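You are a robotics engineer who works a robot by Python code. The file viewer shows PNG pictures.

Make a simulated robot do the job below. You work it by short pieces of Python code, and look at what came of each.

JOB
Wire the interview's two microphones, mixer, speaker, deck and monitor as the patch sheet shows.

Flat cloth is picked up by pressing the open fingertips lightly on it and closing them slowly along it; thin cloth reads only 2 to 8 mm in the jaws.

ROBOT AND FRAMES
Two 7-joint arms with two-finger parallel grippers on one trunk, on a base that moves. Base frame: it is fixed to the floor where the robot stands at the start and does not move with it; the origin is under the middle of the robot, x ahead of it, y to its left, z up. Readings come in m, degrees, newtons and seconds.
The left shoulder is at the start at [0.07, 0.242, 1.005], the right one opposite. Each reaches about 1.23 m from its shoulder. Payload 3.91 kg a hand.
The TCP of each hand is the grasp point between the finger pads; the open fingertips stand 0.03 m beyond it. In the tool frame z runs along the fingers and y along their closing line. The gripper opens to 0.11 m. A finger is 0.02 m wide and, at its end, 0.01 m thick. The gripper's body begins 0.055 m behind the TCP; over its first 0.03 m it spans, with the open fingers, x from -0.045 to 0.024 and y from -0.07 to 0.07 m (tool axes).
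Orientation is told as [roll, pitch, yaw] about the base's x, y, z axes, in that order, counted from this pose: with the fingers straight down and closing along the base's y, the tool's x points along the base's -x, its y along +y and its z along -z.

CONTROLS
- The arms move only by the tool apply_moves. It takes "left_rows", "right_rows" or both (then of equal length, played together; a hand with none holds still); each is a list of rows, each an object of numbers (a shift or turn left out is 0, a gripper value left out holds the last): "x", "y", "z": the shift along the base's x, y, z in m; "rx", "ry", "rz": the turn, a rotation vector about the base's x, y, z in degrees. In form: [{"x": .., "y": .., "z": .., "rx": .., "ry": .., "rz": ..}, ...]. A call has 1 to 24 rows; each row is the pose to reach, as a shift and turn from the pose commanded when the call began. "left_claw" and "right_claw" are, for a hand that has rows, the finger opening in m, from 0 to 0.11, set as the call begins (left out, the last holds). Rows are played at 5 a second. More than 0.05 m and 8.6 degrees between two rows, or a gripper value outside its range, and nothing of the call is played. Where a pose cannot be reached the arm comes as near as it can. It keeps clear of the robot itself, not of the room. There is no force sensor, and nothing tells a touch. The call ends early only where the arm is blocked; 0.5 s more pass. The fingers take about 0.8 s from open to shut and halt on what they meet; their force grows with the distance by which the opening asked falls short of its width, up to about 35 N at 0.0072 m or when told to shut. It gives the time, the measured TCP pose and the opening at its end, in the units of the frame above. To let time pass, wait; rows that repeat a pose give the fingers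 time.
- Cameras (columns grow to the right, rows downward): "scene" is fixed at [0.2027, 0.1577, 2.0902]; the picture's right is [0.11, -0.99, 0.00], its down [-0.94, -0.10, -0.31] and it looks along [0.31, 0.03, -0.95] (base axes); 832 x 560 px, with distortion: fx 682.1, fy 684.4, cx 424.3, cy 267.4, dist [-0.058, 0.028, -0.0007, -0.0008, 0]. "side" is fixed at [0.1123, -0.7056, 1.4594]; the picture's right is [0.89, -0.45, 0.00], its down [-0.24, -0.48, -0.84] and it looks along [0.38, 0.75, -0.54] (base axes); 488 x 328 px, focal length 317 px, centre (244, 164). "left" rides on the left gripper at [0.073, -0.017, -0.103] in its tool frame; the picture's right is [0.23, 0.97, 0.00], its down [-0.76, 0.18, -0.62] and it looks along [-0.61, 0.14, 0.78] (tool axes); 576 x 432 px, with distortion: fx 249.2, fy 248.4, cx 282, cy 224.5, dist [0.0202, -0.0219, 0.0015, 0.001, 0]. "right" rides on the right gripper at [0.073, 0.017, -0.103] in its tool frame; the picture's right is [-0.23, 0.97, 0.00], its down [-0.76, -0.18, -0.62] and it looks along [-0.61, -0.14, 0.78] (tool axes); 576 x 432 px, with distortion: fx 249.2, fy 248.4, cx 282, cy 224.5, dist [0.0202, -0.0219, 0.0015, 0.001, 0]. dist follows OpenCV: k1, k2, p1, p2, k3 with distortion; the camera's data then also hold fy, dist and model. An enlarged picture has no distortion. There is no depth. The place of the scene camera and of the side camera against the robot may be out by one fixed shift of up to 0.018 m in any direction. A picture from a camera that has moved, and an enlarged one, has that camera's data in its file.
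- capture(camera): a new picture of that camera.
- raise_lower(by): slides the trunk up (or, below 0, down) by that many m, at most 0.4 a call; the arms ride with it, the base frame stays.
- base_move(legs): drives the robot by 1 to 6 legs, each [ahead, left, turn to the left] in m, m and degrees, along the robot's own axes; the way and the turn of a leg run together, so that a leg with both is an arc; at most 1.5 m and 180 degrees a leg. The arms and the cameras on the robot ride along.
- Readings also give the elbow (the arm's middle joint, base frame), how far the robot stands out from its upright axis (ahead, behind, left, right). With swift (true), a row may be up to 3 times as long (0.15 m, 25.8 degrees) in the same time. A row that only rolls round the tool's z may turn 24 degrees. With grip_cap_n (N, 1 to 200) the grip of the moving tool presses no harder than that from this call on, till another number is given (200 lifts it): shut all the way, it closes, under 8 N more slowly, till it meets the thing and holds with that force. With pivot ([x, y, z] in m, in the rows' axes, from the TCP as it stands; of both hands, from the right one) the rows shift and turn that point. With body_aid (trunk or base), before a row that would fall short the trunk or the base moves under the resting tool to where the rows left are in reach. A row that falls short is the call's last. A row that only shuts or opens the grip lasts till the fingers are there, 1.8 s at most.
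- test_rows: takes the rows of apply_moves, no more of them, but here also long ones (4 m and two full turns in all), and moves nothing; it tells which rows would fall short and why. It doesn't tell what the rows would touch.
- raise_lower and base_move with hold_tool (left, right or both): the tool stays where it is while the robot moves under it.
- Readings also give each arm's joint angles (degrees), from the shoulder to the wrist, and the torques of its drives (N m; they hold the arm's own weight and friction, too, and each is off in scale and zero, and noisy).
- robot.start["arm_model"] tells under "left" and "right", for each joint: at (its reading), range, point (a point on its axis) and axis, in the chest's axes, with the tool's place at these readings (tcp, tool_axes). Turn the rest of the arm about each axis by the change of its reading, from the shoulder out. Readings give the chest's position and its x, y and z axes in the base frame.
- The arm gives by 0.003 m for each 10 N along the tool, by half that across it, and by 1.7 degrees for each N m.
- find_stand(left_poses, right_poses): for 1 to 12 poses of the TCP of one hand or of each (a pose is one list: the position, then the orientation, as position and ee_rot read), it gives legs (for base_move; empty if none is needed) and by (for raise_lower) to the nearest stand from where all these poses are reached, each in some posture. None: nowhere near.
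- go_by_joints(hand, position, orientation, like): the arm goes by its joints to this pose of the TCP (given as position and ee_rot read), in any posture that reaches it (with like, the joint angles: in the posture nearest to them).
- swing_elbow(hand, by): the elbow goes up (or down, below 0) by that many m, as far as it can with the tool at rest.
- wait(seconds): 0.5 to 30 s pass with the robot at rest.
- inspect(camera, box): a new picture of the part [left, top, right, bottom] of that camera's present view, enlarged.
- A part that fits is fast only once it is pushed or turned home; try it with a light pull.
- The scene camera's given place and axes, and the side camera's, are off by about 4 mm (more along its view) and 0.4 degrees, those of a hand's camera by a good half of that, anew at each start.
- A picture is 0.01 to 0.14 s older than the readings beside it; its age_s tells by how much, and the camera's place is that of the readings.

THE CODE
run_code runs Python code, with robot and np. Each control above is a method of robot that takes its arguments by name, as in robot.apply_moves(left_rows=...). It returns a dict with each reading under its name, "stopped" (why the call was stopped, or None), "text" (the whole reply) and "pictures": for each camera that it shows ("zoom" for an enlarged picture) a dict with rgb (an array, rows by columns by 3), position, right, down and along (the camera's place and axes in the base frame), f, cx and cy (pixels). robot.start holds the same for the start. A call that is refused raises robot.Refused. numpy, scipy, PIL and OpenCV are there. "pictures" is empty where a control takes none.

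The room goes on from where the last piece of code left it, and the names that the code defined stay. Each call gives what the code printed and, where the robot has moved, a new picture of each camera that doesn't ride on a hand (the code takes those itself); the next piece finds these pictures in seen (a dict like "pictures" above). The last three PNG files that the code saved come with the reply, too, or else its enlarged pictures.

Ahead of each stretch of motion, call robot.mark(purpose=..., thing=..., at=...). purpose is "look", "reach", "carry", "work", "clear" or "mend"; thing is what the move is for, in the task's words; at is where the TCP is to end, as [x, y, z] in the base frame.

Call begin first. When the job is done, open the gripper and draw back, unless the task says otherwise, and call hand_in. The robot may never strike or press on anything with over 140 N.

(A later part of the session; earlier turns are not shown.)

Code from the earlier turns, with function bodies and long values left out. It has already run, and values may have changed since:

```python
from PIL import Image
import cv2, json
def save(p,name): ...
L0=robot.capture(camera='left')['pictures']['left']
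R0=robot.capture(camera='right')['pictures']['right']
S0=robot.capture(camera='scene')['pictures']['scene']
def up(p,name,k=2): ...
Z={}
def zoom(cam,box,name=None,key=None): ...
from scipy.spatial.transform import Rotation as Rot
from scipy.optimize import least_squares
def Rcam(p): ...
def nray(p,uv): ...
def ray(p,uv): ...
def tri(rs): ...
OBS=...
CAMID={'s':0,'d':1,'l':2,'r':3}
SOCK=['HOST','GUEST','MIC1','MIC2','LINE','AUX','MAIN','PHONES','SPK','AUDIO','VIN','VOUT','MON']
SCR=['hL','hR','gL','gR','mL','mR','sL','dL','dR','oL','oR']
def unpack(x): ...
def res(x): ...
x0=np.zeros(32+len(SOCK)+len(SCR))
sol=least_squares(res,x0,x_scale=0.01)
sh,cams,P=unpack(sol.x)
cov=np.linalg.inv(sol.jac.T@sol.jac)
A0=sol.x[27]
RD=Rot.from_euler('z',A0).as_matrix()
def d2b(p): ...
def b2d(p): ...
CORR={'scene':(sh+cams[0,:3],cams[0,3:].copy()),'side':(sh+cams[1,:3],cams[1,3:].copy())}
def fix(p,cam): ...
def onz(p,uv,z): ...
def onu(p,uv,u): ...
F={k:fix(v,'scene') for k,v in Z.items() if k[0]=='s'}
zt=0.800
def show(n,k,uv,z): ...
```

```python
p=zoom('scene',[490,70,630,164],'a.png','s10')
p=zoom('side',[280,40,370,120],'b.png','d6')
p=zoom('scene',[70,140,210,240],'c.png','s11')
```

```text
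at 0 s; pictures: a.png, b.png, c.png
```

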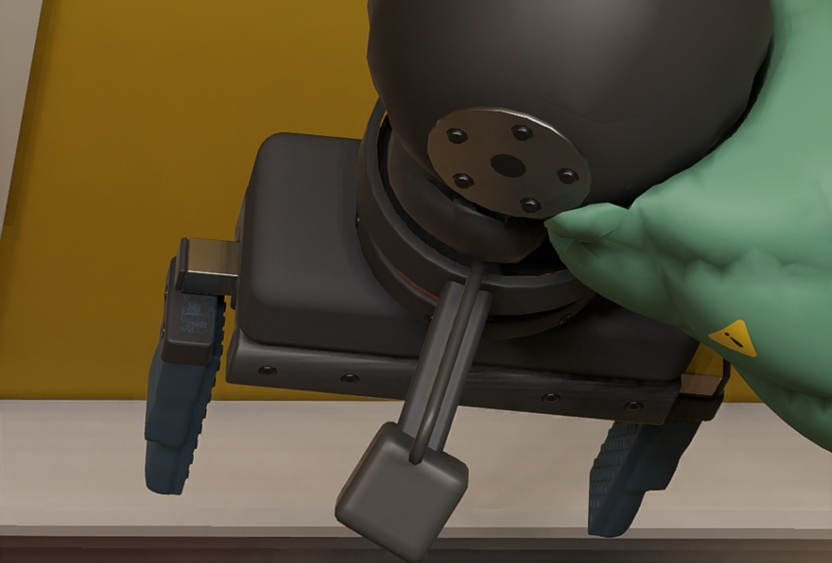

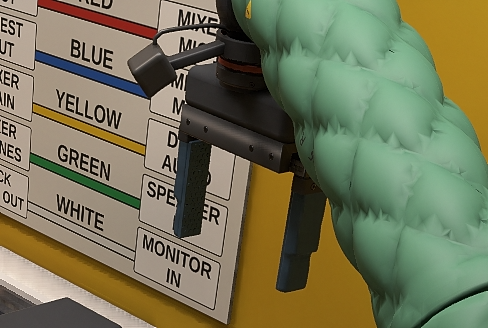

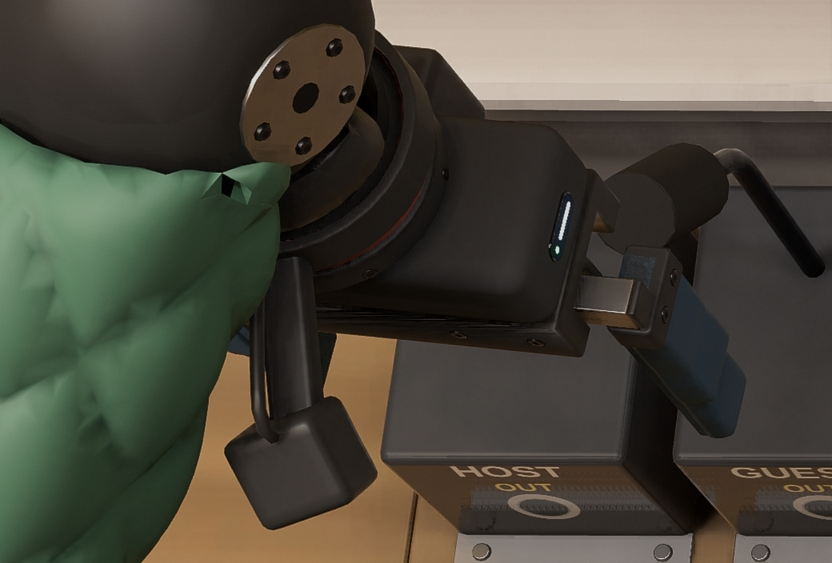

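```python
F={k:fix(v,'scene' if k[0]=='s' else 'side') for k,v in Z.items() if k[0] in 'sd'}
# printer: vertical front-left edge
b=onz(F['s9'],(79,503),0.8); print('printer base FL',b)
print('printer top FL',onu(F['s9'],(97,480),b[0]))
h=onu(F['s9'],(97,480),b[0])[2]
print('printer top',[onz(F['s9'],q,h) for q in [(88,315),(273,317),(283,482)]])
print('label front',onz(F['s9'],(130,531),h+0.003),onz(F['s9'],(254,531),h+0.003),'back',onz(F['s9'],(123,354),h+.003))
b=onz(F['s9'],(516,464),0.808);print('book base',b,'top',onu(F['s9'],(594,410),b[0]))
print('stand',[onz(F['s9'],q,.806) for q in [(496,478),(708,479),(461,155)]])
print('screen top',onu(F['s9'],(166,122),0.719),onu(F['s9'],(356,124),0.719))
# mic heads
X,e=tri([ray(F['d5'],(241,182)),ray(L0,(254,236))]);print('guest mic',b2d(X),e)
X,e=tri([ray(F['d5'],(241,182)),ray(F['s11'],(645,205))]);print('guest mic',b2d(X),e)
X,e=tri([ray(F['d4'],(366,146)),ray(F['s9'],(692,181))]);print('orange book',b2d(X),e)
print('box',onz(fix(S0,'scene'),(808,400),0.95))
AM=robot.start['arm_model']
def fk(side,q,st):
    m=AM[side]; C=np.array(st['chest axes']).T; c=np.array(st['chest position'])
    Rm=np.eye(3);t=np.zeros(3);pts=[]
    for i in range(7):
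        p=np.array(m['point'][i]);a=np.array(m['axis'][i]);a=a/np.linalg.norm(a)
        pts.append(Rm@p+t)
        Ri=Rot.from_rotvec(a*np.radians(q[i]-m['at'][i])).as_matrix()
        t=t+Rm@(p-Ri@p);Rm=Rm@Ri
    tcp=Rm@np.array(m['tcp'])+t; T=Rm@np.array(m['tool_axes']).T
    return C@tcp+c,C@T,[C@p+c for p in pts]
st=robot.start
for s in ['left','right']:
    p,T,pts=fk(s,st[s+'_joint angles'],st);print(p,st[s+'_position'],pts[3],st[s+'_elbow']);print(T)
print(type(st['left_position']),st['left_position'],st['left_ee_rot'])
```

```text
printer base FL [ 0.5074 -0.0694  0.8   ]
printer top FL [ 0.5074 -0.071   0.8658]
printer top [array([ 0.6159, -0.0702,  0.8658]), array([ 0.615 , -0.189 ,  0.8658]), array([ 0.5066, -0.1874,  0.8658])]
label front [ 0.4744 -0.0895  0.8688] [ 0.4747 -0.1663  0.8688] back [ 0.5889 -0.0909  0.8688]
book base [ 0.5329 -0.3566  0.808 ] top [ 0.5329 -0.3549  0.9427]
stand [array([ 0.5239, -0.3432,  0.806 ]), array([ 0.5237, -0.4825,  0.806 ]), array([ 0.7529, -0.3435,  0.806 ])]
screen top [ 0.719  -0.1125  0.9384] [ 0.719  -0.2315  0.9364]
guest mic [0.7148 0.5433 1.0345] [np.float64(0.6), np.float64(0.6)]
guest mic [0.7157 0.5418 1.0355] [np.float64(1.1), np.float64(1.1)]
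orange book [ 0.6999 -0.4591  0.8891] [np.float64(0.9), np.float64(0.9)]
box [ 0.3551 -0.5126  0.95  ]
[0.5741 0.6167 1.1014] [0.5831, 0.6206, 1.0942] [0.1552 0.7742 1.0651] [0.156, 0.7727, 1.0619]
[[-1.     -0.0013  0.0073]
 [-0.0013  1.      0.0037]
 [-0.0073  0.0037 -1.    ]]
[ 0.7309 -0.015   1.1277] [0.7402, -0.0106, 1.121] [ 0.5686 -0.4349  1.0966] [0.5685, -0.4353, 1.0985]
[[-1.      0.0018  0.0081]
 [ 0.0018  1.      0.003 ]
 [-0.0081  0.003  -1.0001]]
<class 'list'> [0.5831, 0.6206, 1.0942] [-0.1, -0.1, 0.1]
at 0 s; pictures: none, as the robot has not moved
```

```python
RT0=np.diag([-1.,1,-1])
def Rtool(psi,th,roll=0):
    # psi: plug heading from desk-ahead (deg, + left); th: forward lean of fingers; roll about plug axis
    return (Rot.from_euler('z',np.degrees(A0)+psi,degrees=True)*Rot.from_euler('x',roll,degrees=True)*Rot.from_euler('y',-th,degrees=True)).as_matrix()@RT0
def R_of(e): return Rot.from_euler('xyz',e,degrees=True).as_matrix()@RT0
def e_of(Rm): return Rot.from_matrix(Rm@RT0.T).as_euler('xyz',degrees=True)
def ik_family(side,p,Rm,dz,q0,ez):
    stt={'chest axes':st['chest axes'],'chest position':np.array(st['chest position'])+[0,0,dz]}
    rng=np.array(AM[side]['range'])
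    def f(q):
        a,T,pts=fk(side,q,stt)
        return np.concatenate([(a-p)*1000,Rot.from_matrix(T@Rm.T).as_rotvec()*200,[(pts[3][2]-ez)*100],(q-q0)*0.005])
    s=least_squares(f,np.clip(q0,rng[:,0]+1,rng[:,1]-1),bounds=(rng[:,0]-[0,0,0,0,0,40,100],rng[:,1]+[0,0,0,0,0,40,100]))
    a,T,pts=fk(side,s.x,stt)
    return s.x,np.linalg.norm(a-p),pts[3]
keys={'left':[('wh',.60,.555,90,15),('VOUT',.68,-.054,0,15),('ye',.645,.79,90,25),('MAIN',.68,.275,0,25),('bl',.553,.67,90,25),('HOST',.68,.644,0,25),('gr',.486,.635,90,25),('rd',.477,.02,90,25)],
'right':[('wh',.632,.117,-90,15),('MON',.68,-.17,0,15),('ye',.645,.36,-90,25),('AUD',.68,.055,0,25),('bl',.55,.23,-90,25),('MIC1',.68,.456,0,25),('gr',.5,.21,-90,25),('rd',.477,-.42,-90,25)]}
np.set_printoptions(precision=3,suppress=True,linewidth=150)
for dz in [0,0.25]:
  for s in keys:
    print('---',dz,s)
    for n,u,v,psi,th in keys[s]:
        q0=np.array(st[s+'_joint angles'])
        q,e,el=ik_family(s,d2b([u,v,0.83]),Rtool(psi,th),dz,q0,1.1+dz*0.4)
        print(n,np.round(q),round(e,4),b2d(el))
```

```text
--- 0 left
wh [  4. 101. -10. 122.  84. -88. 127.] 0.0 [0.178 0.761 1.1  ]
VOUT [ 102.   32. -103.  117.   81.  -80.   92.] 0.0 [0.588 0.437 1.1  ]
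ye [ 16. 101. -26. 100.  74. -84. 105.] 0.0 [0.157 0.764 1.1  ]
MAIN [ 119.   68. -124.  130.   70.  -69.   71.] 0.0 [0.354 0.7   1.1  ]
bl [ 42. 104. -50. 121.  73. -90. 118.] 0.0 [0.095 0.768 1.1  ]
HOST [ 31. 103. -41. 111.  87. -55.  23.] 0.0 [0.124 0.767 1.1  ]
gr [ 55. 109. -63. 130.  73. -91. 122.] 0.0 [0.042 0.765 1.1  ]
rd [ 102.   29. -102.  133.  101. -102.  198.] 0.0 [0.596 0.416 1.1  ]
--- 0 right
wh [ 101.    6. -100.  101.  -82.   94.   -3.] 0.0 [ 0.573 -0.323  1.1  ]
MON [ 104.   41. -106.  119.  -98.   75. -107.] 0.0 [ 0.429 -0.62   1.1  ]
ye [ 97. -23. -98.  67. -83. 107.  -7.] 0.0033 [ 0.548 -0.054  1.058]
AUD [ 101.   18. -102.  114. -109.   78.  -87.] 0.0 [ 0.546 -0.433  1.1  ]
bl [101.  -9. -99.  96. -77. 103.   7.] 0.0 [ 0.574 -0.18   1.1  ]
MIC1 [  95.  -23.  -95.   72. -109.   83.  -89.] 0.007 [ 0.549 -0.054  1.042]
gr [101.  -8. -98. 103. -76. 102.  13.] 0.0 [ 0.576 -0.195  1.1  ]
rd [ 118.   67. -122.  138.  -99.  101.  -28.] 0.0 [ 0.215 -0.755  1.1  ]
--- 0.25 left
wh [ 37.  85. -62. 115.  63. -79. 131.] 0.0 [0.212 0.76  1.2  ]
VOUT [  85.   28. -112.  110.   61.  -70.   97.] 0.0 [0.604 0.41  1.2  ]
ye [  7.  86. -31.  93.  59. -74. 110.] 0.0 [0.189 0.765 1.2  ]
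MAIN [  80.   66. -110.  123.   43.  -61.   79.] 0.0 [0.391 0.685 1.2  ]
bl [ 120.   96. -147.  114.   53.  -80.  125.] 0.0001 [0.136 0.773 1.211]
HOST [ 119.   91. -147.  104.   68.  -40.   30.] 0.0003 [0.173 0.77  1.232]
gr [ 110.  101. -139.  123.   49.  -83.  128.] 0.0 [0.081 0.773 1.2  ]
rd [  86.   25. -118.  125.   77.  -92.  200.] 0.0 [0.614 0.379 1.2  ]
--- 0.25 right
wh [  86.    3. -112.   95.  -97.   84.   -2.] 0.0 [ 0.582 -0.296  1.2  ]
MON [  85.   38. -111.  113. -120.   65. -102.] 0.0 [ 0.454 -0.6    1.2  ]
ye [  71.  -23.  -98.   61. -109.  104.  -10.] 0.0076 [ 0.523 -0.051  1.094]
AUD [  86.   14. -114.  107. -129.   70.  -80.] 0.0 [ 0.562 -0.403  1.2  ]
bl [  86.  -13. -114.   89.  -91.   92.    7.] 0.0 [ 0.575 -0.149  1.2  ]
MIC1 [  69.  -23.  -97.   65. -134.   79.  -92.] 0.0096 [ 0.516 -0.051  1.075]
gr [  86.  -11. -114.   96.  -91.   92.   13.] 0.0 [ 0.577 -0.163  1.2  ]
rd [  82.   64. -115.  130. -125.   91.  -22.] 0.0 [ 0.258 -0.744  1.2  ]
at 0 s; pictures: none, as the robot has not moved
```

```python
np.set_printoptions(precision=4,suppress=True,linewidth=150)
def tool_of(r,s): return np.array(r[s+'_position']),R_of(r[s+'_ee_rot'])
for s,p in [('left',L0),('right',R0)]:
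    tp,TR=tool_of(st,s)
    print(s,'cam in tool',TR.T@(p['position']-tp),'\n',TR.T@Rcam(p))
def tool_ray(p,uv,tp,TR):
    o,d=ray(p,uv); return TR.T@(o-tp),TR.T@d
tp,TR=tool_of(st,'left')
for uv in [(190/2,474/2),(932/2,587/2),(95/2,600/2),(1012/2,705/2)]:
    o,d=tool_ray(L0,uv,tp,TR); print(o+d*(0.024-o[0])/d[0])
for uv in [(378/2,306/2),(750/2,385/2),(724/2,432/2)]:
    o,d=tool_ray(L0,uv,tp,TR); print('tip',o+d*(0.03-o[2])/d[2])
# cone: top edge on face vs front rim
print(onu(F['s3'],(180,126),0.6967), onz(F['s3'],(180,133),onu(F['s3'],(180,126),0.6967)[2]))
p=zoom('scene',[180,250,250,297],'a.png','s12'); p=zoom('scene',[390,243,460,290],'b.png','s13')
p=zoom('left',[240,30,310,82],'c.png','l4')
print({k:(Z[k]['f'],Z[k]['cx'],Z[k]['cy']) for k in ['s12','s13','l4']})
```

```text
left cam in tool [ 0.0728 -0.0158 -0.1036] 
 [[ 0.2261 -0.763  -0.6056]
 [ 0.9741  0.1763  0.1416]
 [-0.0012 -0.622   0.7831]]
right cam in tool [ 0.072   0.0188 -0.1025] 
 [[-0.2278 -0.7623 -0.6058]
 [ 0.9737 -0.179  -0.141 ]
 [-0.0009 -0.6219  0.7831]]
[ 0.024  -0.0506 -0.0583]
[ 0.024   0.0522 -0.0577]
[ 0.024  -0.0495 -0.0759]
[ 0.024   0.0523 -0.0752]
tip [ 0.0075 -0.0535  0.03  ]
tip [0.0073 0.0588 0.03  ]
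tip [-0.0114  0.0586  0.03  ]
[0.6967 0.1447 0.9347] [0.6944 0.1447 0.9347]
{'s12': (7987.9, 2879.2, 209.1), 's13': (8105.6, 407.3, 292.2), 'l4': (2054.5, 346.8, 1610.1)}
at 0 s; pictures: a.png, b.png, c.png
```

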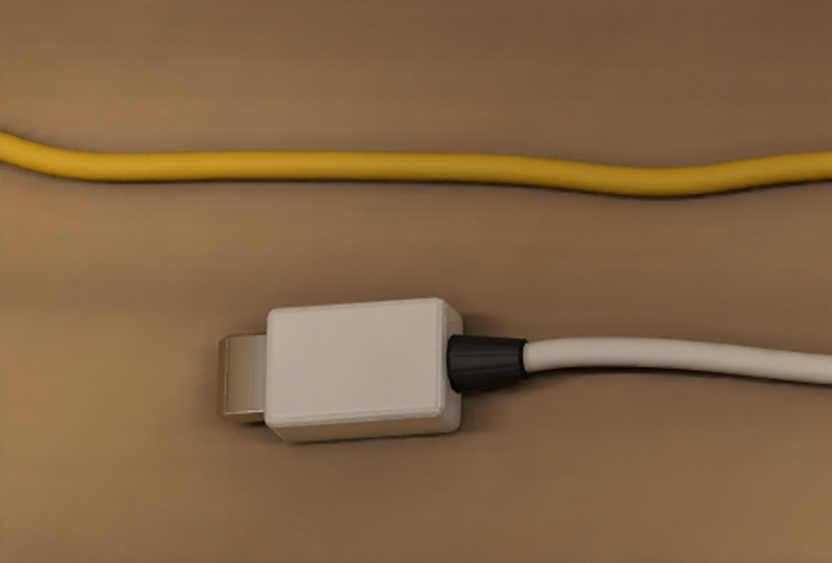

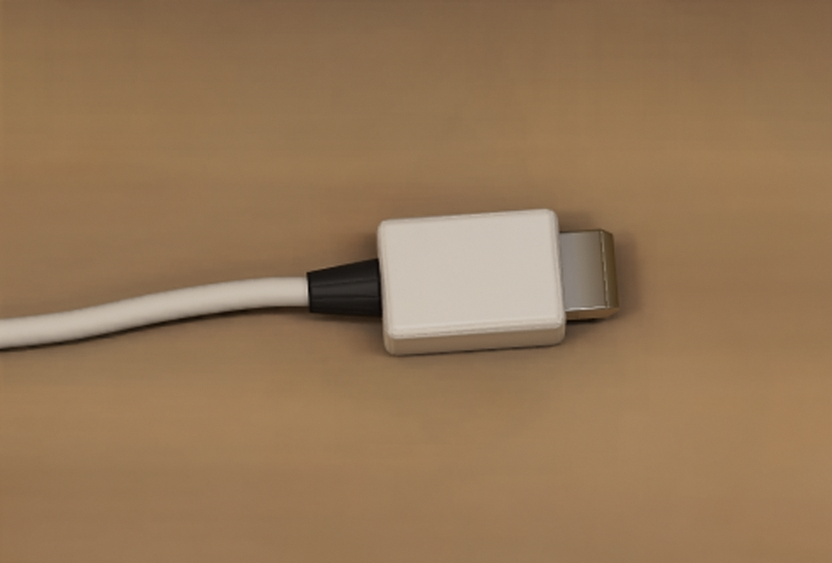

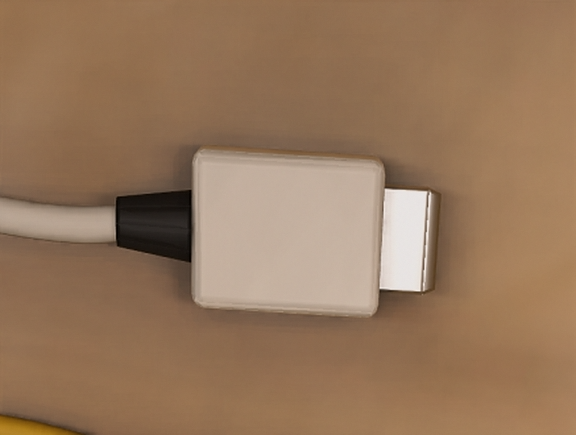

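```python
F['s12']=fix(Z['s12'],'scene');F['s13']=fix(Z['s13'],'scene')
cL=[onz(F['s12'],q,0.811) for q in [(267,309),(445,297),(443,414),(264,426)]]
cR=[onz(F['s13'],q,0.811) for q in [(381,220),(555,208),(562,322),(387,334)]]
print(cL,np.mean(cL,0));print(cR,np.mean(cR,0))
print([onz(Z['l4'],q,0.811) for q in [(193,147),(385,157),(378,317),(191,306)]])
LOG=[]
def brief(r):
    LOG.append(r)
    print('t',r['t'],'stopped',r['stopped'],'base',r['robot x, y, heading'],'chest',r['chest position'])
    for s in ['left','right']:
        print(' ',s,'desk',b2d(r[s+'_position']),'rot',r[s+'_ee_rot'],'w',r[s+'_gripper_width'],'q',r[s+'_joint angles'],'elbow',np.round(b2d(r[s+'_elbow']),3))
robot.mark(purpose='reach',thing='white lead',at=list(d2b([0.60,0.555,0.83])))
r=robot.raise_lower(by=0.2,hold_tool='both'); brief(r)
r=robot.base_move(legs=[[-0.0256,0.2487,0]],hold_tool='left'); brief(r); print(r['text'])
```

```text
[array([0.6099, 0.5611, 0.811 ]), array([0.6121, 0.5318, 0.811 ]), array([0.5918, 0.5302, 0.811 ]), array([0.5897, 0.5595, 0.811 ])] [0.6009 0.5456 0.811 ]
[array([0.6415, 0.1323, 0.811 ]), array([0.6437, 0.1037, 0.811 ]), array([0.624 , 0.1026, 0.811 ]), array([0.6218, 0.1313, 0.811 ])] [0.6328 0.1175 0.811 ]
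[array([0.593 , 0.5284, 0.811 ]), array([0.5905, 0.5578, 0.811 ]), array([0.6114, 0.5596, 0.811 ]), array([0.6137, 0.5298, 0.811 ])]
t 3.7 stopped None base [-0.0021, -0.0041, -0.1] chest [0.0101, 0.0042, 1.2031]
  left desk [0.6439 0.5583 1.0928] rot [-0.2, 0.0, 0.1] w 0.1099 q [118.4, 89.9, -108.7, 113.6, 93.7, -98.6, 24.0] elbow [0.185 0.768 1.212]
  right desk [ 0.735  -0.086   1.1204] rot [-0.1, 0.1, 0.0] w 0.1102 q [86.6, 28.4, -73.4, 103.0, -89.9, 105.1, -105.9] elbow [ 0.511 -0.525  1.182]
t 9.5 stopped None base [-0.0234, 0.2466, 0.1] chest [-0.0151, 0.2511, 1.2068]
  left desk [0.6431 0.5583 1.0938] rot [-0.2, 0.0, 0.1] w 0.1099 q [114.5, 71.2, -107.6, 124.8, 99.2, -90.0, 52.5] elbow [0.339 0.963 1.284]
  right desk [0.7343 0.1644 1.1201] rot [-0.1, 0.1, 0.0] w 0.1102 q [86.5, 28.3, -73.5, 103.1, -90.1, 105.0, -105.7] elbow [ 0.511 -0.274  1.186]
t: 9.5
left_position: [0.5826, 0.6212, 1.0938]
left_ee_rot: [-0.2, 0.0, 0.1]
left_gripper_width: 0.1099
left_joint angles: [114.5, 71.2, -107.6, 124.8, 99.2, -90.0, 52.5]
left_joint torques: [21.49, -17.87, 18.35, -2.62, -0.03, -0.1, -0.18]
left_elbow: [0.2385, 0.993, 1.2843]
right_position: [0.7136, 0.2386, 1.1201]
right_ee_rot: [-0.1, 0.1, 0.0]
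right_gripper_width: 0.1102
right_joint angles: [86.5, 28.3, -73.5, 103.1, -90.1, 105.0, -105.7]
right_joint torques: [43.72, 2.2, 18.31, -0.32, -0.22, -0.38, 0.07]
right_elbow: [0.5363, -0.22, 1.1863]
trunk travel left (down, up): [-0.652, 0.288]
robot x, y, heading: [-0.0234, 0.2466, 0.1]
stands out: [0.796, 0.27, 0.834, 0.55]
chest position: [-0.0151, 0.2511, 1.2068]
chest axes: [[1.0, -0.0004, -0.0092], [0.0004, 1.0, -0.0024], [0.0092, 0.0024, 1.0]]
at 10 s; pictures: scene, side
```

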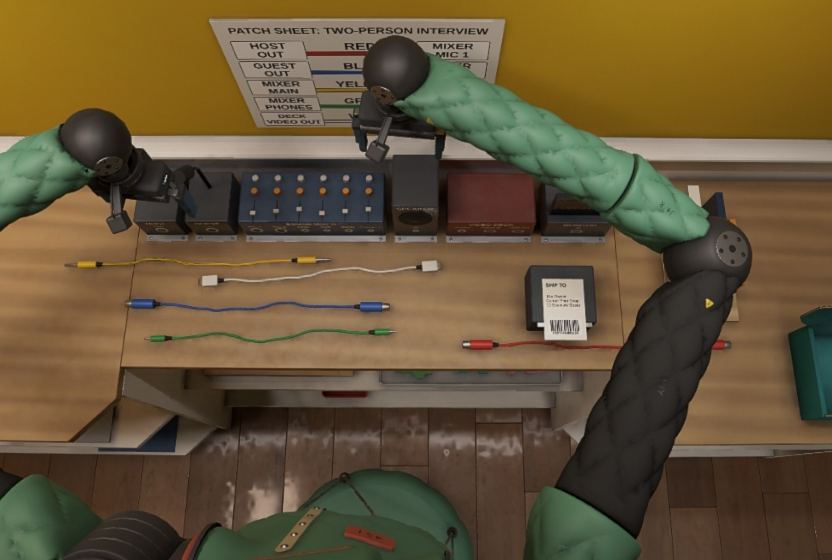

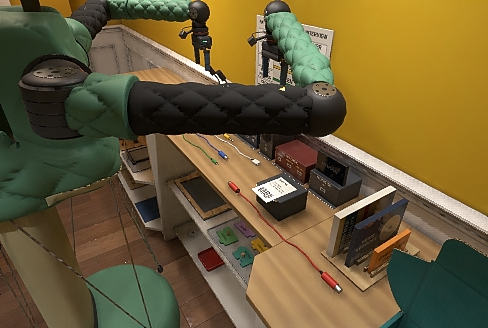

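```python
from scipy.spatial.transform import Slerp
cur=r
CMD={s:(np.array(cur[s+'_position']),R_of(cur[s+'_ee_rot'])) for s in ['left','right']}
ZT=0.800
def hd(psi): return np.array([np.cos(np.radians(psi)),np.sin(np.radians(psi)),0])
def grasp_pose(Gd,psi,th,c=0.001,roll=0):
    # Gd: desk (u,v,z) of the point on the plug axis between the fingers
    t=np.radians(th); zG=0.03-((Gd[2]-ZT)-c-0.01*np.sin(t))/np.cos(t)
    Rm=Rtool(psi,th,roll); return d2b(Gd)-Rm[:,2]*zG,Rm
def ease(t): t=np.clip(t,0,1); return 0.5*t+0.5*(3*t*t-2*t**3)
def sm(t): t=np.clip(t,0,1); return 3*t*t-2*t**3
def path(p0,R0_,p1,R1,n,fxy=ease,fz=ease,fr=ease,bump=None):
    rv=Rot.from_matrix(R1@R0_.T).as_rotvec(); out=[]
    for i in range(1,n+1):
        t=i/n; p=np.array(p0,float).copy()
        p[:2]+=(p1-p0)[:2]*fxy(t); p[2]+=(p1-p0)[2]*fz(t)
        if bump is not None: p=p+bump(t)
        out.append((p,Rot.from_rotvec(rv*fr(t)).as_matrix()@R0_))
    return out
def rows_of(s,poses):
    p0,R0_=CMD[s]; rows=[]; lp,lR=p0,R0_; mx=[0,0]
    for p,Rm in poses:
        d=p-p0; w=np.degrees(Rot.from_matrix(Rm@R0_.T).as_rotvec())
        mx=[max(mx[0],np.linalg.norm(p-lp)),max(mx[1],np.degrees(Rot.from_matrix(Rm@lR.T).magnitude()))]; lp,lR=p,Rm
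        rows.append(dict(x=float(d[0]),y=float(d[1]),z=float(d[2]),rx=float(w[0]),ry=float(w[1]),rz=float(w[2])))
    assert mx[0]<0.0499 and mx[1]<8.55,(s,mx)
    return rows
def test(left=None,right=None):
    kw={}
    if left: kw['left_rows']=rows_of('left',left)
    if right: kw['right_rows']=rows_of('right',right)
    t=robot.test_rows(**kw); print(t['text']); return t
def go(left=None,right=None,**kw):
    global cur
    if left: kw['left_rows']=rows_of('left',left)
    if right: kw['right_rows']=rows_of('right',right)
    r=robot.apply_moves(**kw); cur=r
    for s,ps in [('left',left),('right',right)]:
        if ps: CMD[s]=ps[-1]
    brief(r)
    for s in ['left','right']:
        tp,TR=tool_of(r,s)
        print('  err',s,np.round(1000*b2d(tp-CMD[s][0]),1),np.round(np.degrees(RD.T@Rot.from_matrix(TR@CMD[s][1].T).as_rotvec()),2))
    if r['stopped']: print(r['text'])
    return r
UP=np.array([0,0,1.])
gL=grasp_pose(np.array([0.6015,0.5447,0.8055])-0.0027*hd(94.3),94.3,15)
gR=grasp_pose(np.array([0.6328-0.004,0.1175,0.8055])-0.0027*hd(-85.6),-85.6,15)
n=17
pl=path(*CMD['left'],gL[0]+0.045*UP,gL[1],n,fxy=lambda t:sm(t/0.7))
pr=path(*CMD['right'],gR[0]+0.045*UP,gR[1],n,fxy=lambda t:sm(t/0.6),fz=sm)
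for (a,_),(b,_) in zip(pl,pr): print(b2d(a),b2d(b))
test(pl,pr)
```

```text
[0.6423 0.5579 1.0864] [0.7314 0.1634 1.1177]
[0.64   0.5566 1.0769] [0.7236 0.1606 1.1108]
[0.6366 0.5546 1.0658] [0.7121 0.1566 1.1001]
[0.6323 0.5521 1.0532] [0.6981 0.1518 1.0861]
[0.6275 0.5494 1.0394] [0.6827 0.1464 1.0695]
[0.6224 0.5464 1.0247] [0.6672 0.1411 1.0508]
[0.6173 0.5435 1.0094] [0.6528 0.136  1.0306]
[0.6125 0.5407 0.9936] [0.6407 0.1318 1.0095]
[0.6083 0.5383 0.9777] [0.6321 0.1288 0.9881]
[0.605  0.5364 0.962 ] [0.6282 0.1275 0.9671]
[0.6029 0.5352 0.9466] [0.628  0.1274 0.9469]
[0.6022 0.5348 0.9319] [0.628  0.1274 0.9282]
[0.6022 0.5348 0.9181] [0.628  0.1274 0.9115]
[0.6022 0.5348 0.9056] [0.628  0.1274 0.8976]
[0.6022 0.5348 0.8944] [0.628  0.1274 0.8868]
[0.6022 0.5348 0.885 ] [0.628  0.1274 0.88  ]
[0.6022 0.5348 0.8776] [0.628  0.1274 0.8776]
every row is in reach
at 10 s; pictures: scene, side
```

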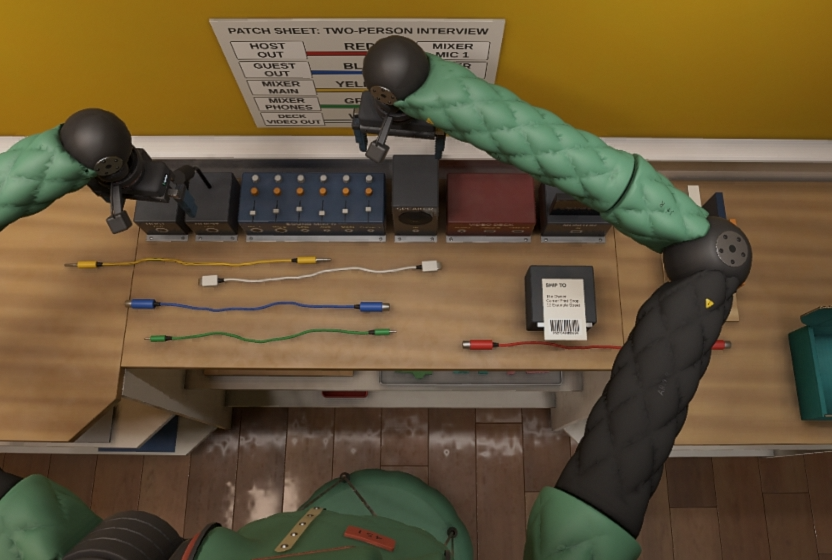

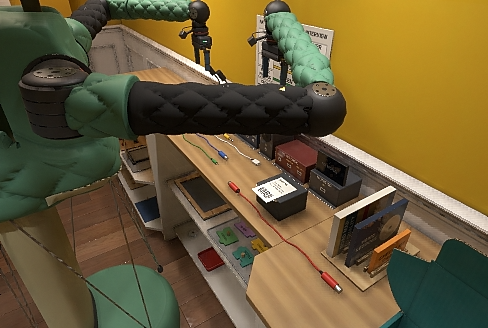

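```python
from scipy import ndimage as ndi
LM={k:np.array(v) for k,v in P.items()}     # landmark estimates, base frame
def proj(p,X):
    X=np.atleast_2d(X); q=(X-p['position'])@Rcam(p); x=q[:,0]/q[:,2];y=q[:,1]/q[:,2]
    if 'dist' in p:
        k1,k2,p1,p2,k3=p['dist'];r2=x*x+y*y;g=1+k1*r2+k2*r2**2
        x,y=x*g+2*p1*x*y+p2*(r2+2*x*x),y*g+p1*(r2+2*y*y)+2*p2*x*y
    return np.stack([x*p['f']+p['cx'],y*p.get('fy',p['f'])+p['cy']],1),q[:,2]
def pin(p,X):
    q=(np.array(X)-p['position'])@Rcam(p); return q[:2]/q[2],q[2]
def zoom_at(cam,full,X,hw=48):
    uv,dz=proj(full,X); u,v=uv[0]; H,W=full['rgb'].shape[:2]; hh=hw*H/W
    l=int(np.clip(round(u-hw),0,W-2*hw));t=int(np.clip(round(v-hh),0,H-2*hh))
    return robot.inspect(camera=cam,box=[l,t,int(l+2*hw),int(t+2*hh)])['pictures']['zoom']
def rect(p,C,e1,e2,half,res=0.0001):
    n=int(round(half/res)); g=np.arange(-n,n+1)*res; a,b=np.meshgrid(g,g)
    X=C+a.reshape(-1,1)*e1+b.reshape(-1,1)*e2
    uv,_=proj(p,X); m=uv.reshape(2*n+1,2*n+1,2).astype(np.float32)
    return cv2.remap(p['rgb'],m[...,0],m[...,1],cv2.INTER_CUBIC)
def symc(img,rad,search):
    g=cv2.GaussianBlur(img.astype(np.float32).mean(2),(0,0),1.0)
    gx=cv2.Sobel(g,cv2.CV_32F,1,0);gy=cv2.Sobel(g,cv2.CV_32F,0,1); m=np.sqrt(np.hypot(gx,gy)+1e-6)
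    n=img.shape[0]//2; yy,xx=np.mgrid[-rad:rad+1,-rad:rad+1]; mk=(xx**2+yy**2<=rad*rad)
    def sc(c):
        a=cv2.getRectSubPix(m,(2*rad+1,2*rad+1),(float(c[0]),float(c[1]))); b=a[::-1,::-1][mk];a=a[mk]
        a=a-a.mean();b=b-b.mean(); return float((a*b).sum()/len(a)),float((a*b).sum()/((a*a).sum()+1e-9))
    best=max(((sc((n+i,n+j))[0],n+i,n+j) for i in range(-search,search+1,2) for j in range(-search,search+1,2)))
    from scipy.optimize import minimize
    c0=np.array(best[1:],float)
    o=minimize(lambda c:-sc(c)[1],c0,method='Nelder-Mead',options=dict(xatol=0.02,fatol=1e-5,initial_simplex=[c0,c0+[1,0],c0+[0,1]]))
    return o.x-n,-o.fun
EU,EV=d2b([1,0,0]),d2b([0,1,0])
RAD={'HOST':.0135,'GUEST':.0135,'MIC1':.0135,'MIC2':.0135,'LINE':.009,'MAIN':.009,'AUDIO':.009,'AUX':.0075,'PHONES':.0075,'SPK':.0075,'VIN':.0135,'VOUT':.0135,'MON':.0135}
DB=[]   # calibration observations
SN={}
def snap(s,tag,names=None,maxd=0.6,srch=0.005):
    rr=robot.capture(camera=s); full=rr['pictures'][s]
    rec={'full':full,'side':s,'tool':tool_of(cur,s),'zooms':{},'obs':{}}; SN[tag]=rec; tiles=[]
    fc=hfix(full,s)
    for k in (names or SOCK+SCR):
        X=LM[k]; nn,dz=pin(fc,X); uv,_=proj(fc,X); u,v=uv[0]
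        if dz<0.03 or np.abs(nn).max()>1.3 or not(12<u<564 and 10<v<330) or np.linalg.norm(X-full['position'])>maxd: continue
        dvec=X-full['position']; dvec/=np.linalg.norm(dvec)
        if k in SOCK and dvec@EU<0.25: continue
        z=zoom_at(s,fc,X); rec['zooms'][k]=z; zc=hfix(z,s)
        if k in SOCK: e1,e2,rad,res=-EV,-UP,RAD[k],0.0002
        else: e1,e2,rad,res=-EV,-EU,0.0042,0.0001
        im=rect(zc,X,e1,e2,rad+srch+0.001,res); c,q=symc(im,int(rad/res),int(srch/res))
        Xm=X+res*(c[0]*e1+c[1]*e2); rec['obs'][k]=(pin(zc,Xm)[0],q)
        im=im.copy(); n=im.shape[0]//2; cv2.circle(im,(int(round((n+c[0])*16)),int(round((n+c[1])*16))),int(rad/res*16),(0,255,0),1,cv2.LINE_AA,4)
        im=cv2.resize(im,(150,150)); cv2.putText(im,'%s %.2f'%(k,q),(2,14),0,0.5,(255,0,255),1); cv2.putText(im,'%.1f %.1f'%tuple(c*res*1000),(2,144),0,0.5,(255,0,255),1); tiles.append(im)
    rec['tiles']=tiles
    tp,TR=rec['tool']; print(tag,'cam in tool',TR.T@(full['position']-tp),np.round(np.degrees(Rot.from_matrix(TR.T@Rcam(full)@RC0[s].T).as_rotvec()),2))
    return rec
def sheet(tiles,name,w=8):
    t=list(tiles)
    if not t: return
    while len(t)%w: t.append(np.zeros_like(t[0]))
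    Image.fromarray(np.vstack([np.hstack(t[i:i+w]) for i in range(0,len(t),w)])).save(name)
HC={'left':np.zeros(6),'right':np.zeros(6)}    # corrections in the camera's own axes: shift, turn
def hfix(p,s):
    q=dict(p); Rm=Rcam(p); q['position']=p['position']+Rm@HC[s][:3]
    q['right'],q['down'],q['along']=(Rm@Rot.from_rotvec(HC[s][3:]).as_matrix()).T; return q
RC0={'left':tool_of(st,'left')[1].T@Rcam(L0),'right':tool_of(st,'right')[1].T@Rcam(R0)}
a=snap('left','L1');b=snap('right','R1')
sheet(a['tiles']+b['tiles'],'a.png'); save(b['full'],'b.png')
```

```text
L1 cam in tool [ 0.0722 -0.0164 -0.1039] [-0.06 -0.03  0.03]
R1 cam in tool [ 0.0713  0.0167 -0.1044] [ 0.09 -0.06  0.07]
at 10 s; pictures: a.png, b.png
```

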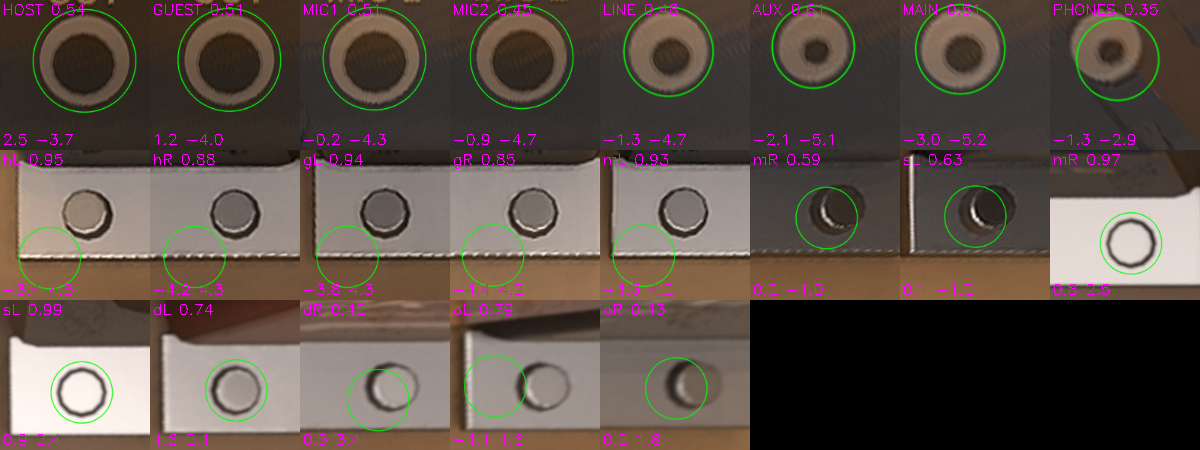

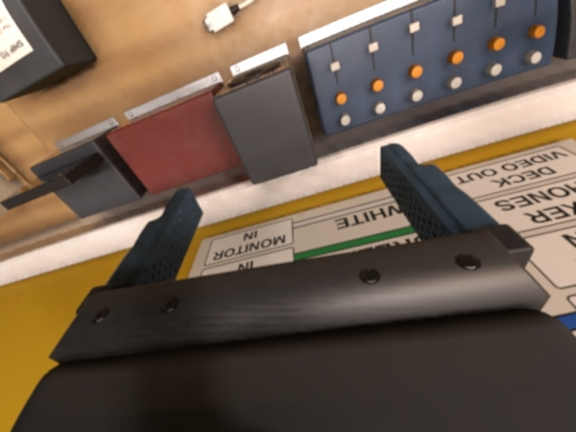

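```python
robot.mark(purpose='reach',thing='white lead plugs',at=list(gL[0]))
r=go(pl,pr,left_claw=0.042,right_claw=0.044)
a=snap('left','L2');b=snap('right','R2')
up(a['full'],'a.png');up(b['full'],'b.png')
```

```text
t 14.0 stopped None base [-0.0234, 0.2465, 0.1] chest [-0.0146, 0.2507, 1.2071]
  left desk [0.601  0.5328 0.8794] rot [0.6, -14.6, 99.8] w 0.0423 q [97.9, 63.3, -117.3, 128.4, 76.2, -86.3, 166.4] elbow [0.412 0.922 1.227]
  right desk [0.6261 0.1259 0.8795] rot [0.0, -14.9, -79.7] w 0.0444 q [78.3, 32.9, -92.9, 116.6, -107.7, 100.3, -16.1] elbow [ 0.477 -0.307  1.107]
  err left [-1.3 -2.   1.8] [-0.44  0.55 -0.22]
  err right [-2.  -1.5  1.9] [0.1  0.01 0.03]
L2 cam in tool [ 0.0712 -0.0161 -0.1021] [ 0.18 -0.22 -0.04]
R2 cam in tool [ 0.0732  0.0192 -0.1025] [-0.03 -0.02  0.04]
at 14 s; pictures: scene, side, a.png, b.png
```

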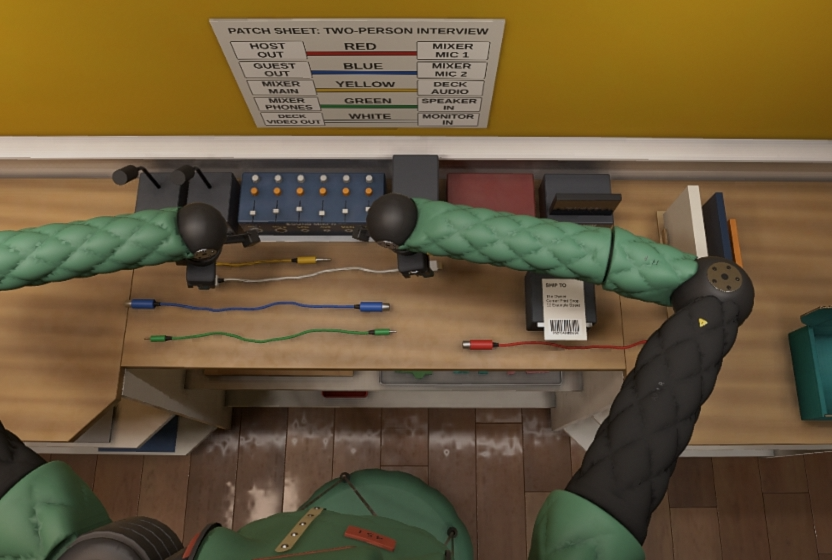

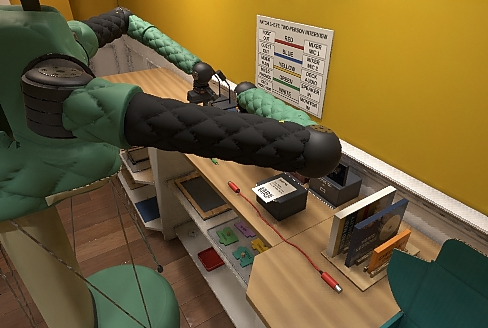

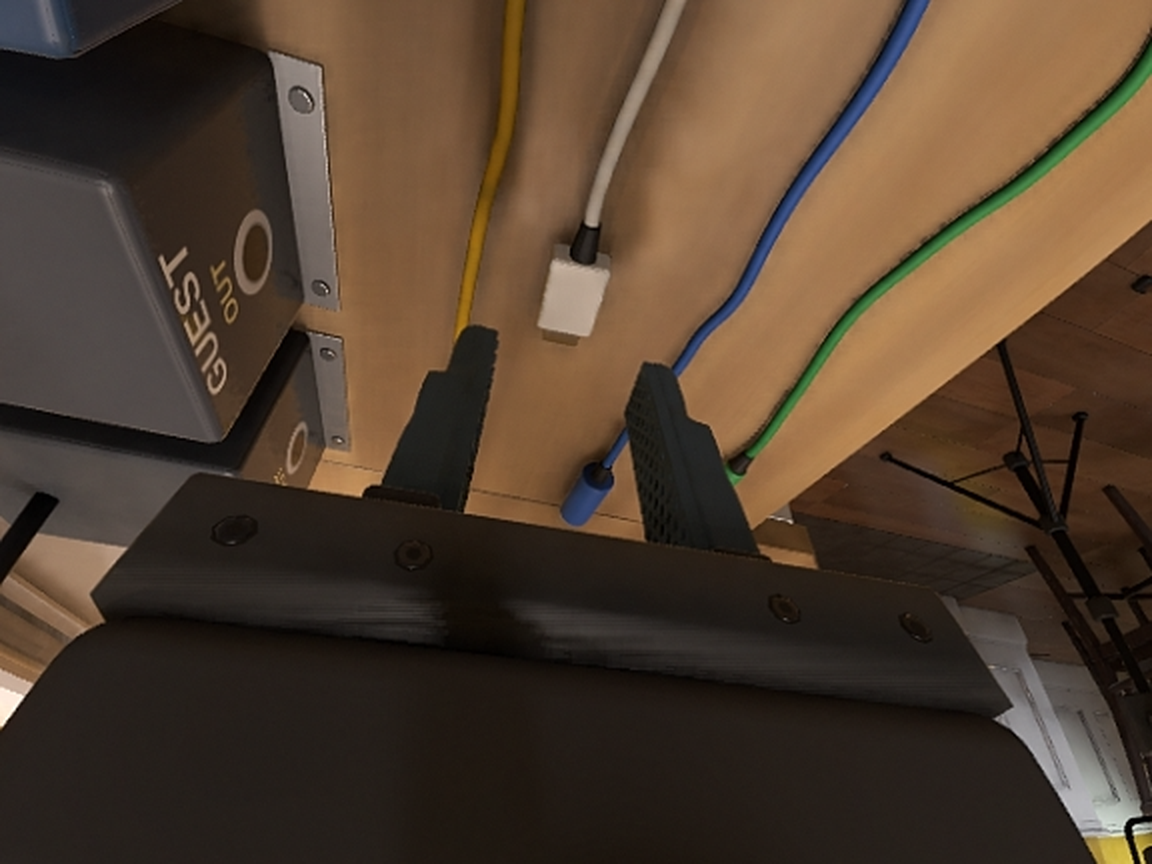

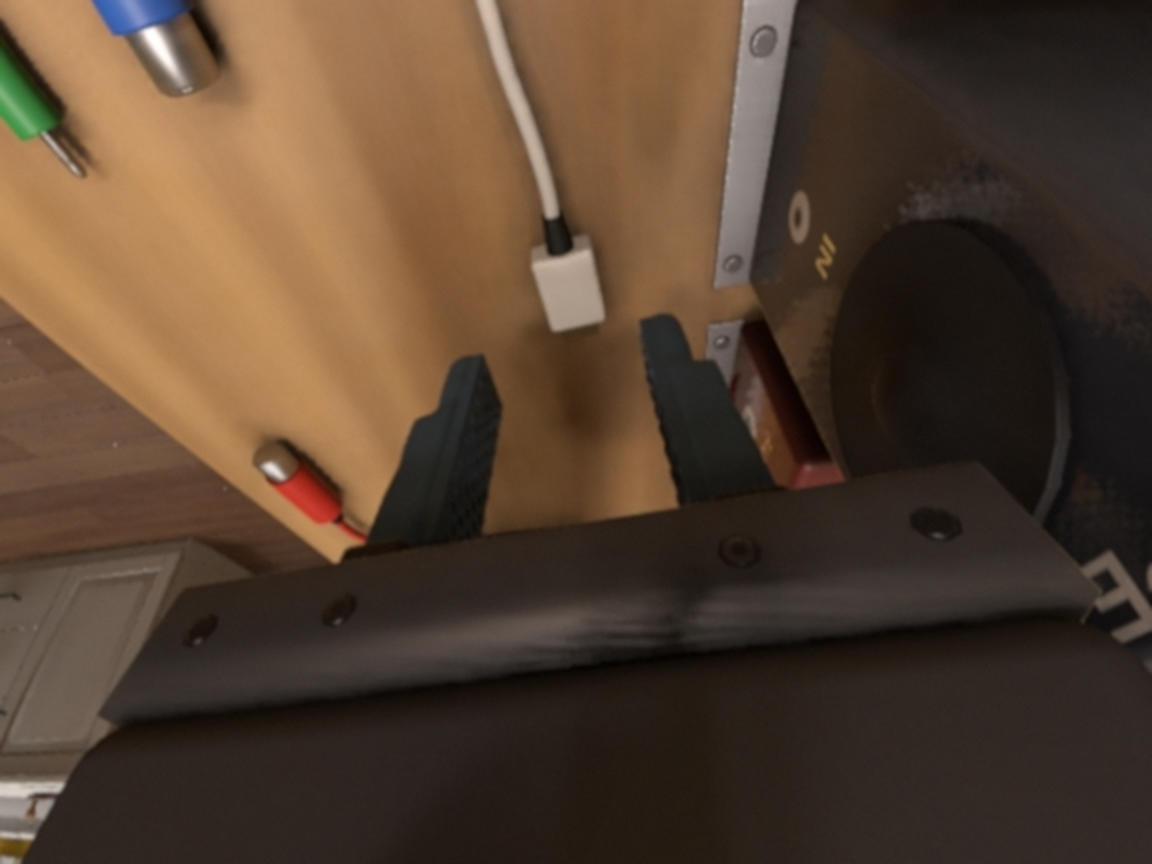

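```python
def circ(img,r0,search,sign,rr=3,mask=None):
    # edge circle; sign=+1: brighter inside; 0: dark line
    g=cv2.GaussianBlur(img.astype(np.float32).mean(2),(0,0),1.2); g=np.log(g+10)
    n=img.shape[0]//2; an=np.linspace(0,2*np.pi,72,endpoint=False); c,s=np.cos(an),np.sin(an)
    def samp(x,y): return ndi.map_coordinates(g,[y,x],order=1,mode='nearest')
    def resp(cx,cy,r):
        cx=np.asarray(cx)[...,None];cy=np.asarray(cy)[...,None];r=np.asarray(r)
        if r.ndim: r=r[...,None]
        if sign: return sign*(samp(cx+(r-1.5)*c,cy+(r-1.5)*s)-samp(cx+(r+1.5)*c,cy+(r+1.5)*s))
        return 0.5*(samp(cx+(r-4)*c,cy+(r-4)*s)+samp(cx+(r+4)*c,cy+(r+4)*s))-samp(cx+r*c,cy+r*s)
    gx,gy=np.meshgrid(np.arange(-search,search+1,1.5)+n,np.arange(-search,search+1,1.5)+n)
    best=None
    for r in [r0-2,r0,r0+2]:
        S=np.clip(resp(gx,gy,r),-0.05,0.15).mean(-1); i=np.unravel_index(S.argmax(),S.shape)
        if best is None or S[i]>best[0]: best=(S[i],gx[i],gy[i],r)
    _,cx,cy,r=best
    for it in range(3):
        rs=r+np.arange(-rr,rr+.01,0.1); Rs=resp(np.full(len(rs),cx),np.full(len(rs),cy),rs); j=Rs.argmax(0); w=Rs.max(0)
        px=cx+rs[j]*c;py=cy+rs[j]*s; ok=w>0.3*np.percentile(w,75)
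        if ok.sum()<8: return np.zeros(2),r,0,9
        o=least_squares(lambda q:np.hypot(px[ok]-q[0],py[ok]-q[1])-q[2],[cx,cy,r],loss='cauchy',f_scale=0.7); cx,cy,r=o.x
    inl=(np.abs(o.fun)<1.5).sum()/72
    return np.array([cx-n,cy-n]),r,inl,np.median(np.abs(o.fun))
RING={'HOST':.0123,'GUEST':.0123,'MIC1':.0123,'MIC2':.0123,'LINE':.0078,'MAIN':.0078,'AUDIO':.0078,'AUX':.0063,'PHONES':.0063,'SPK':.0063}
def detect(zc,k,X=None,srch=0.006):
    X=LM[k] if X is None else X
    if k in RING: e1,e2,rad,res,sg=-EV,-UP,RING[k],0.00015,1
    elif k in SOCK: e1,e2,rad,res,sg=-EV,-UP,0.0135,0.0002,None
    else: e1,e2,rad,res,sg=-EV,-EU,0.003,0.0001,0; srch=min(srch,0.0045)
    im=rect(zc,X,e1,e2,rad+srch+0.001,res)
    if sg is None: c,q=symc(im,int(rad/res),int(srch/res)); r=rad/res
    else: c,r,q,_=circ(im,rad/res,int(srch/res),sg)
    Xm=X+res*(c[0]*e1+c[1]*e2); n=im.shape[0]//2
    im=cv2.convertScaleAbs(im,alpha=min(3,200/max(1,np.percentile(im,98))))
    cv2.circle(im,(int(round((n+c[0])*16)),int(round((n+c[1])*16))),int(r*16),(0,255,0),1,cv2.LINE_AA,4)
    im=cv2.resize(im,(150,150),interpolation=cv2.INTER_AREA); cv2.putText(im,'%s %.2f'%(k,q),(2,14),0,0.5,(255,0,255),1); cv2.putText(im,'%.1f %.1f r%.2f'%(*(c*res*1000),r*res*1000),(2,144),0,0.45,(255,0,255),1)
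    return pin(zc,Xm)[0],q,r*res,im
def redetect(tag,srch=0.006):
    rec=SN[tag]; rec['tiles']=[]; rec['obs']={}
    for k,z in rec['zooms'].items():
        nn,q,r,im=detect(hfix(z,rec['side']),k,srch=srch); rec['obs'][k]=(nn,q,r); cv2.putText(im,tag,(2,30),0,0.45,(255,255,0),1); rec['tiles'].append(im)
    return rec['tiles']
T=[]
for t in ['L1','R1','L2','R2']: T+=redetect(t)
sheet(T,'a.png')
# fixed camera, automatic detection
SC={}; T=[]
for k,v in OBS.items():
    c=v[0][0]; nn,q,r,im=detect(F[c],k); SC[k]=(nn,q,r); T.append(im)
sheet(T,'b.png')
```

```text
at 14 s; pictures: a.png, b.png
```

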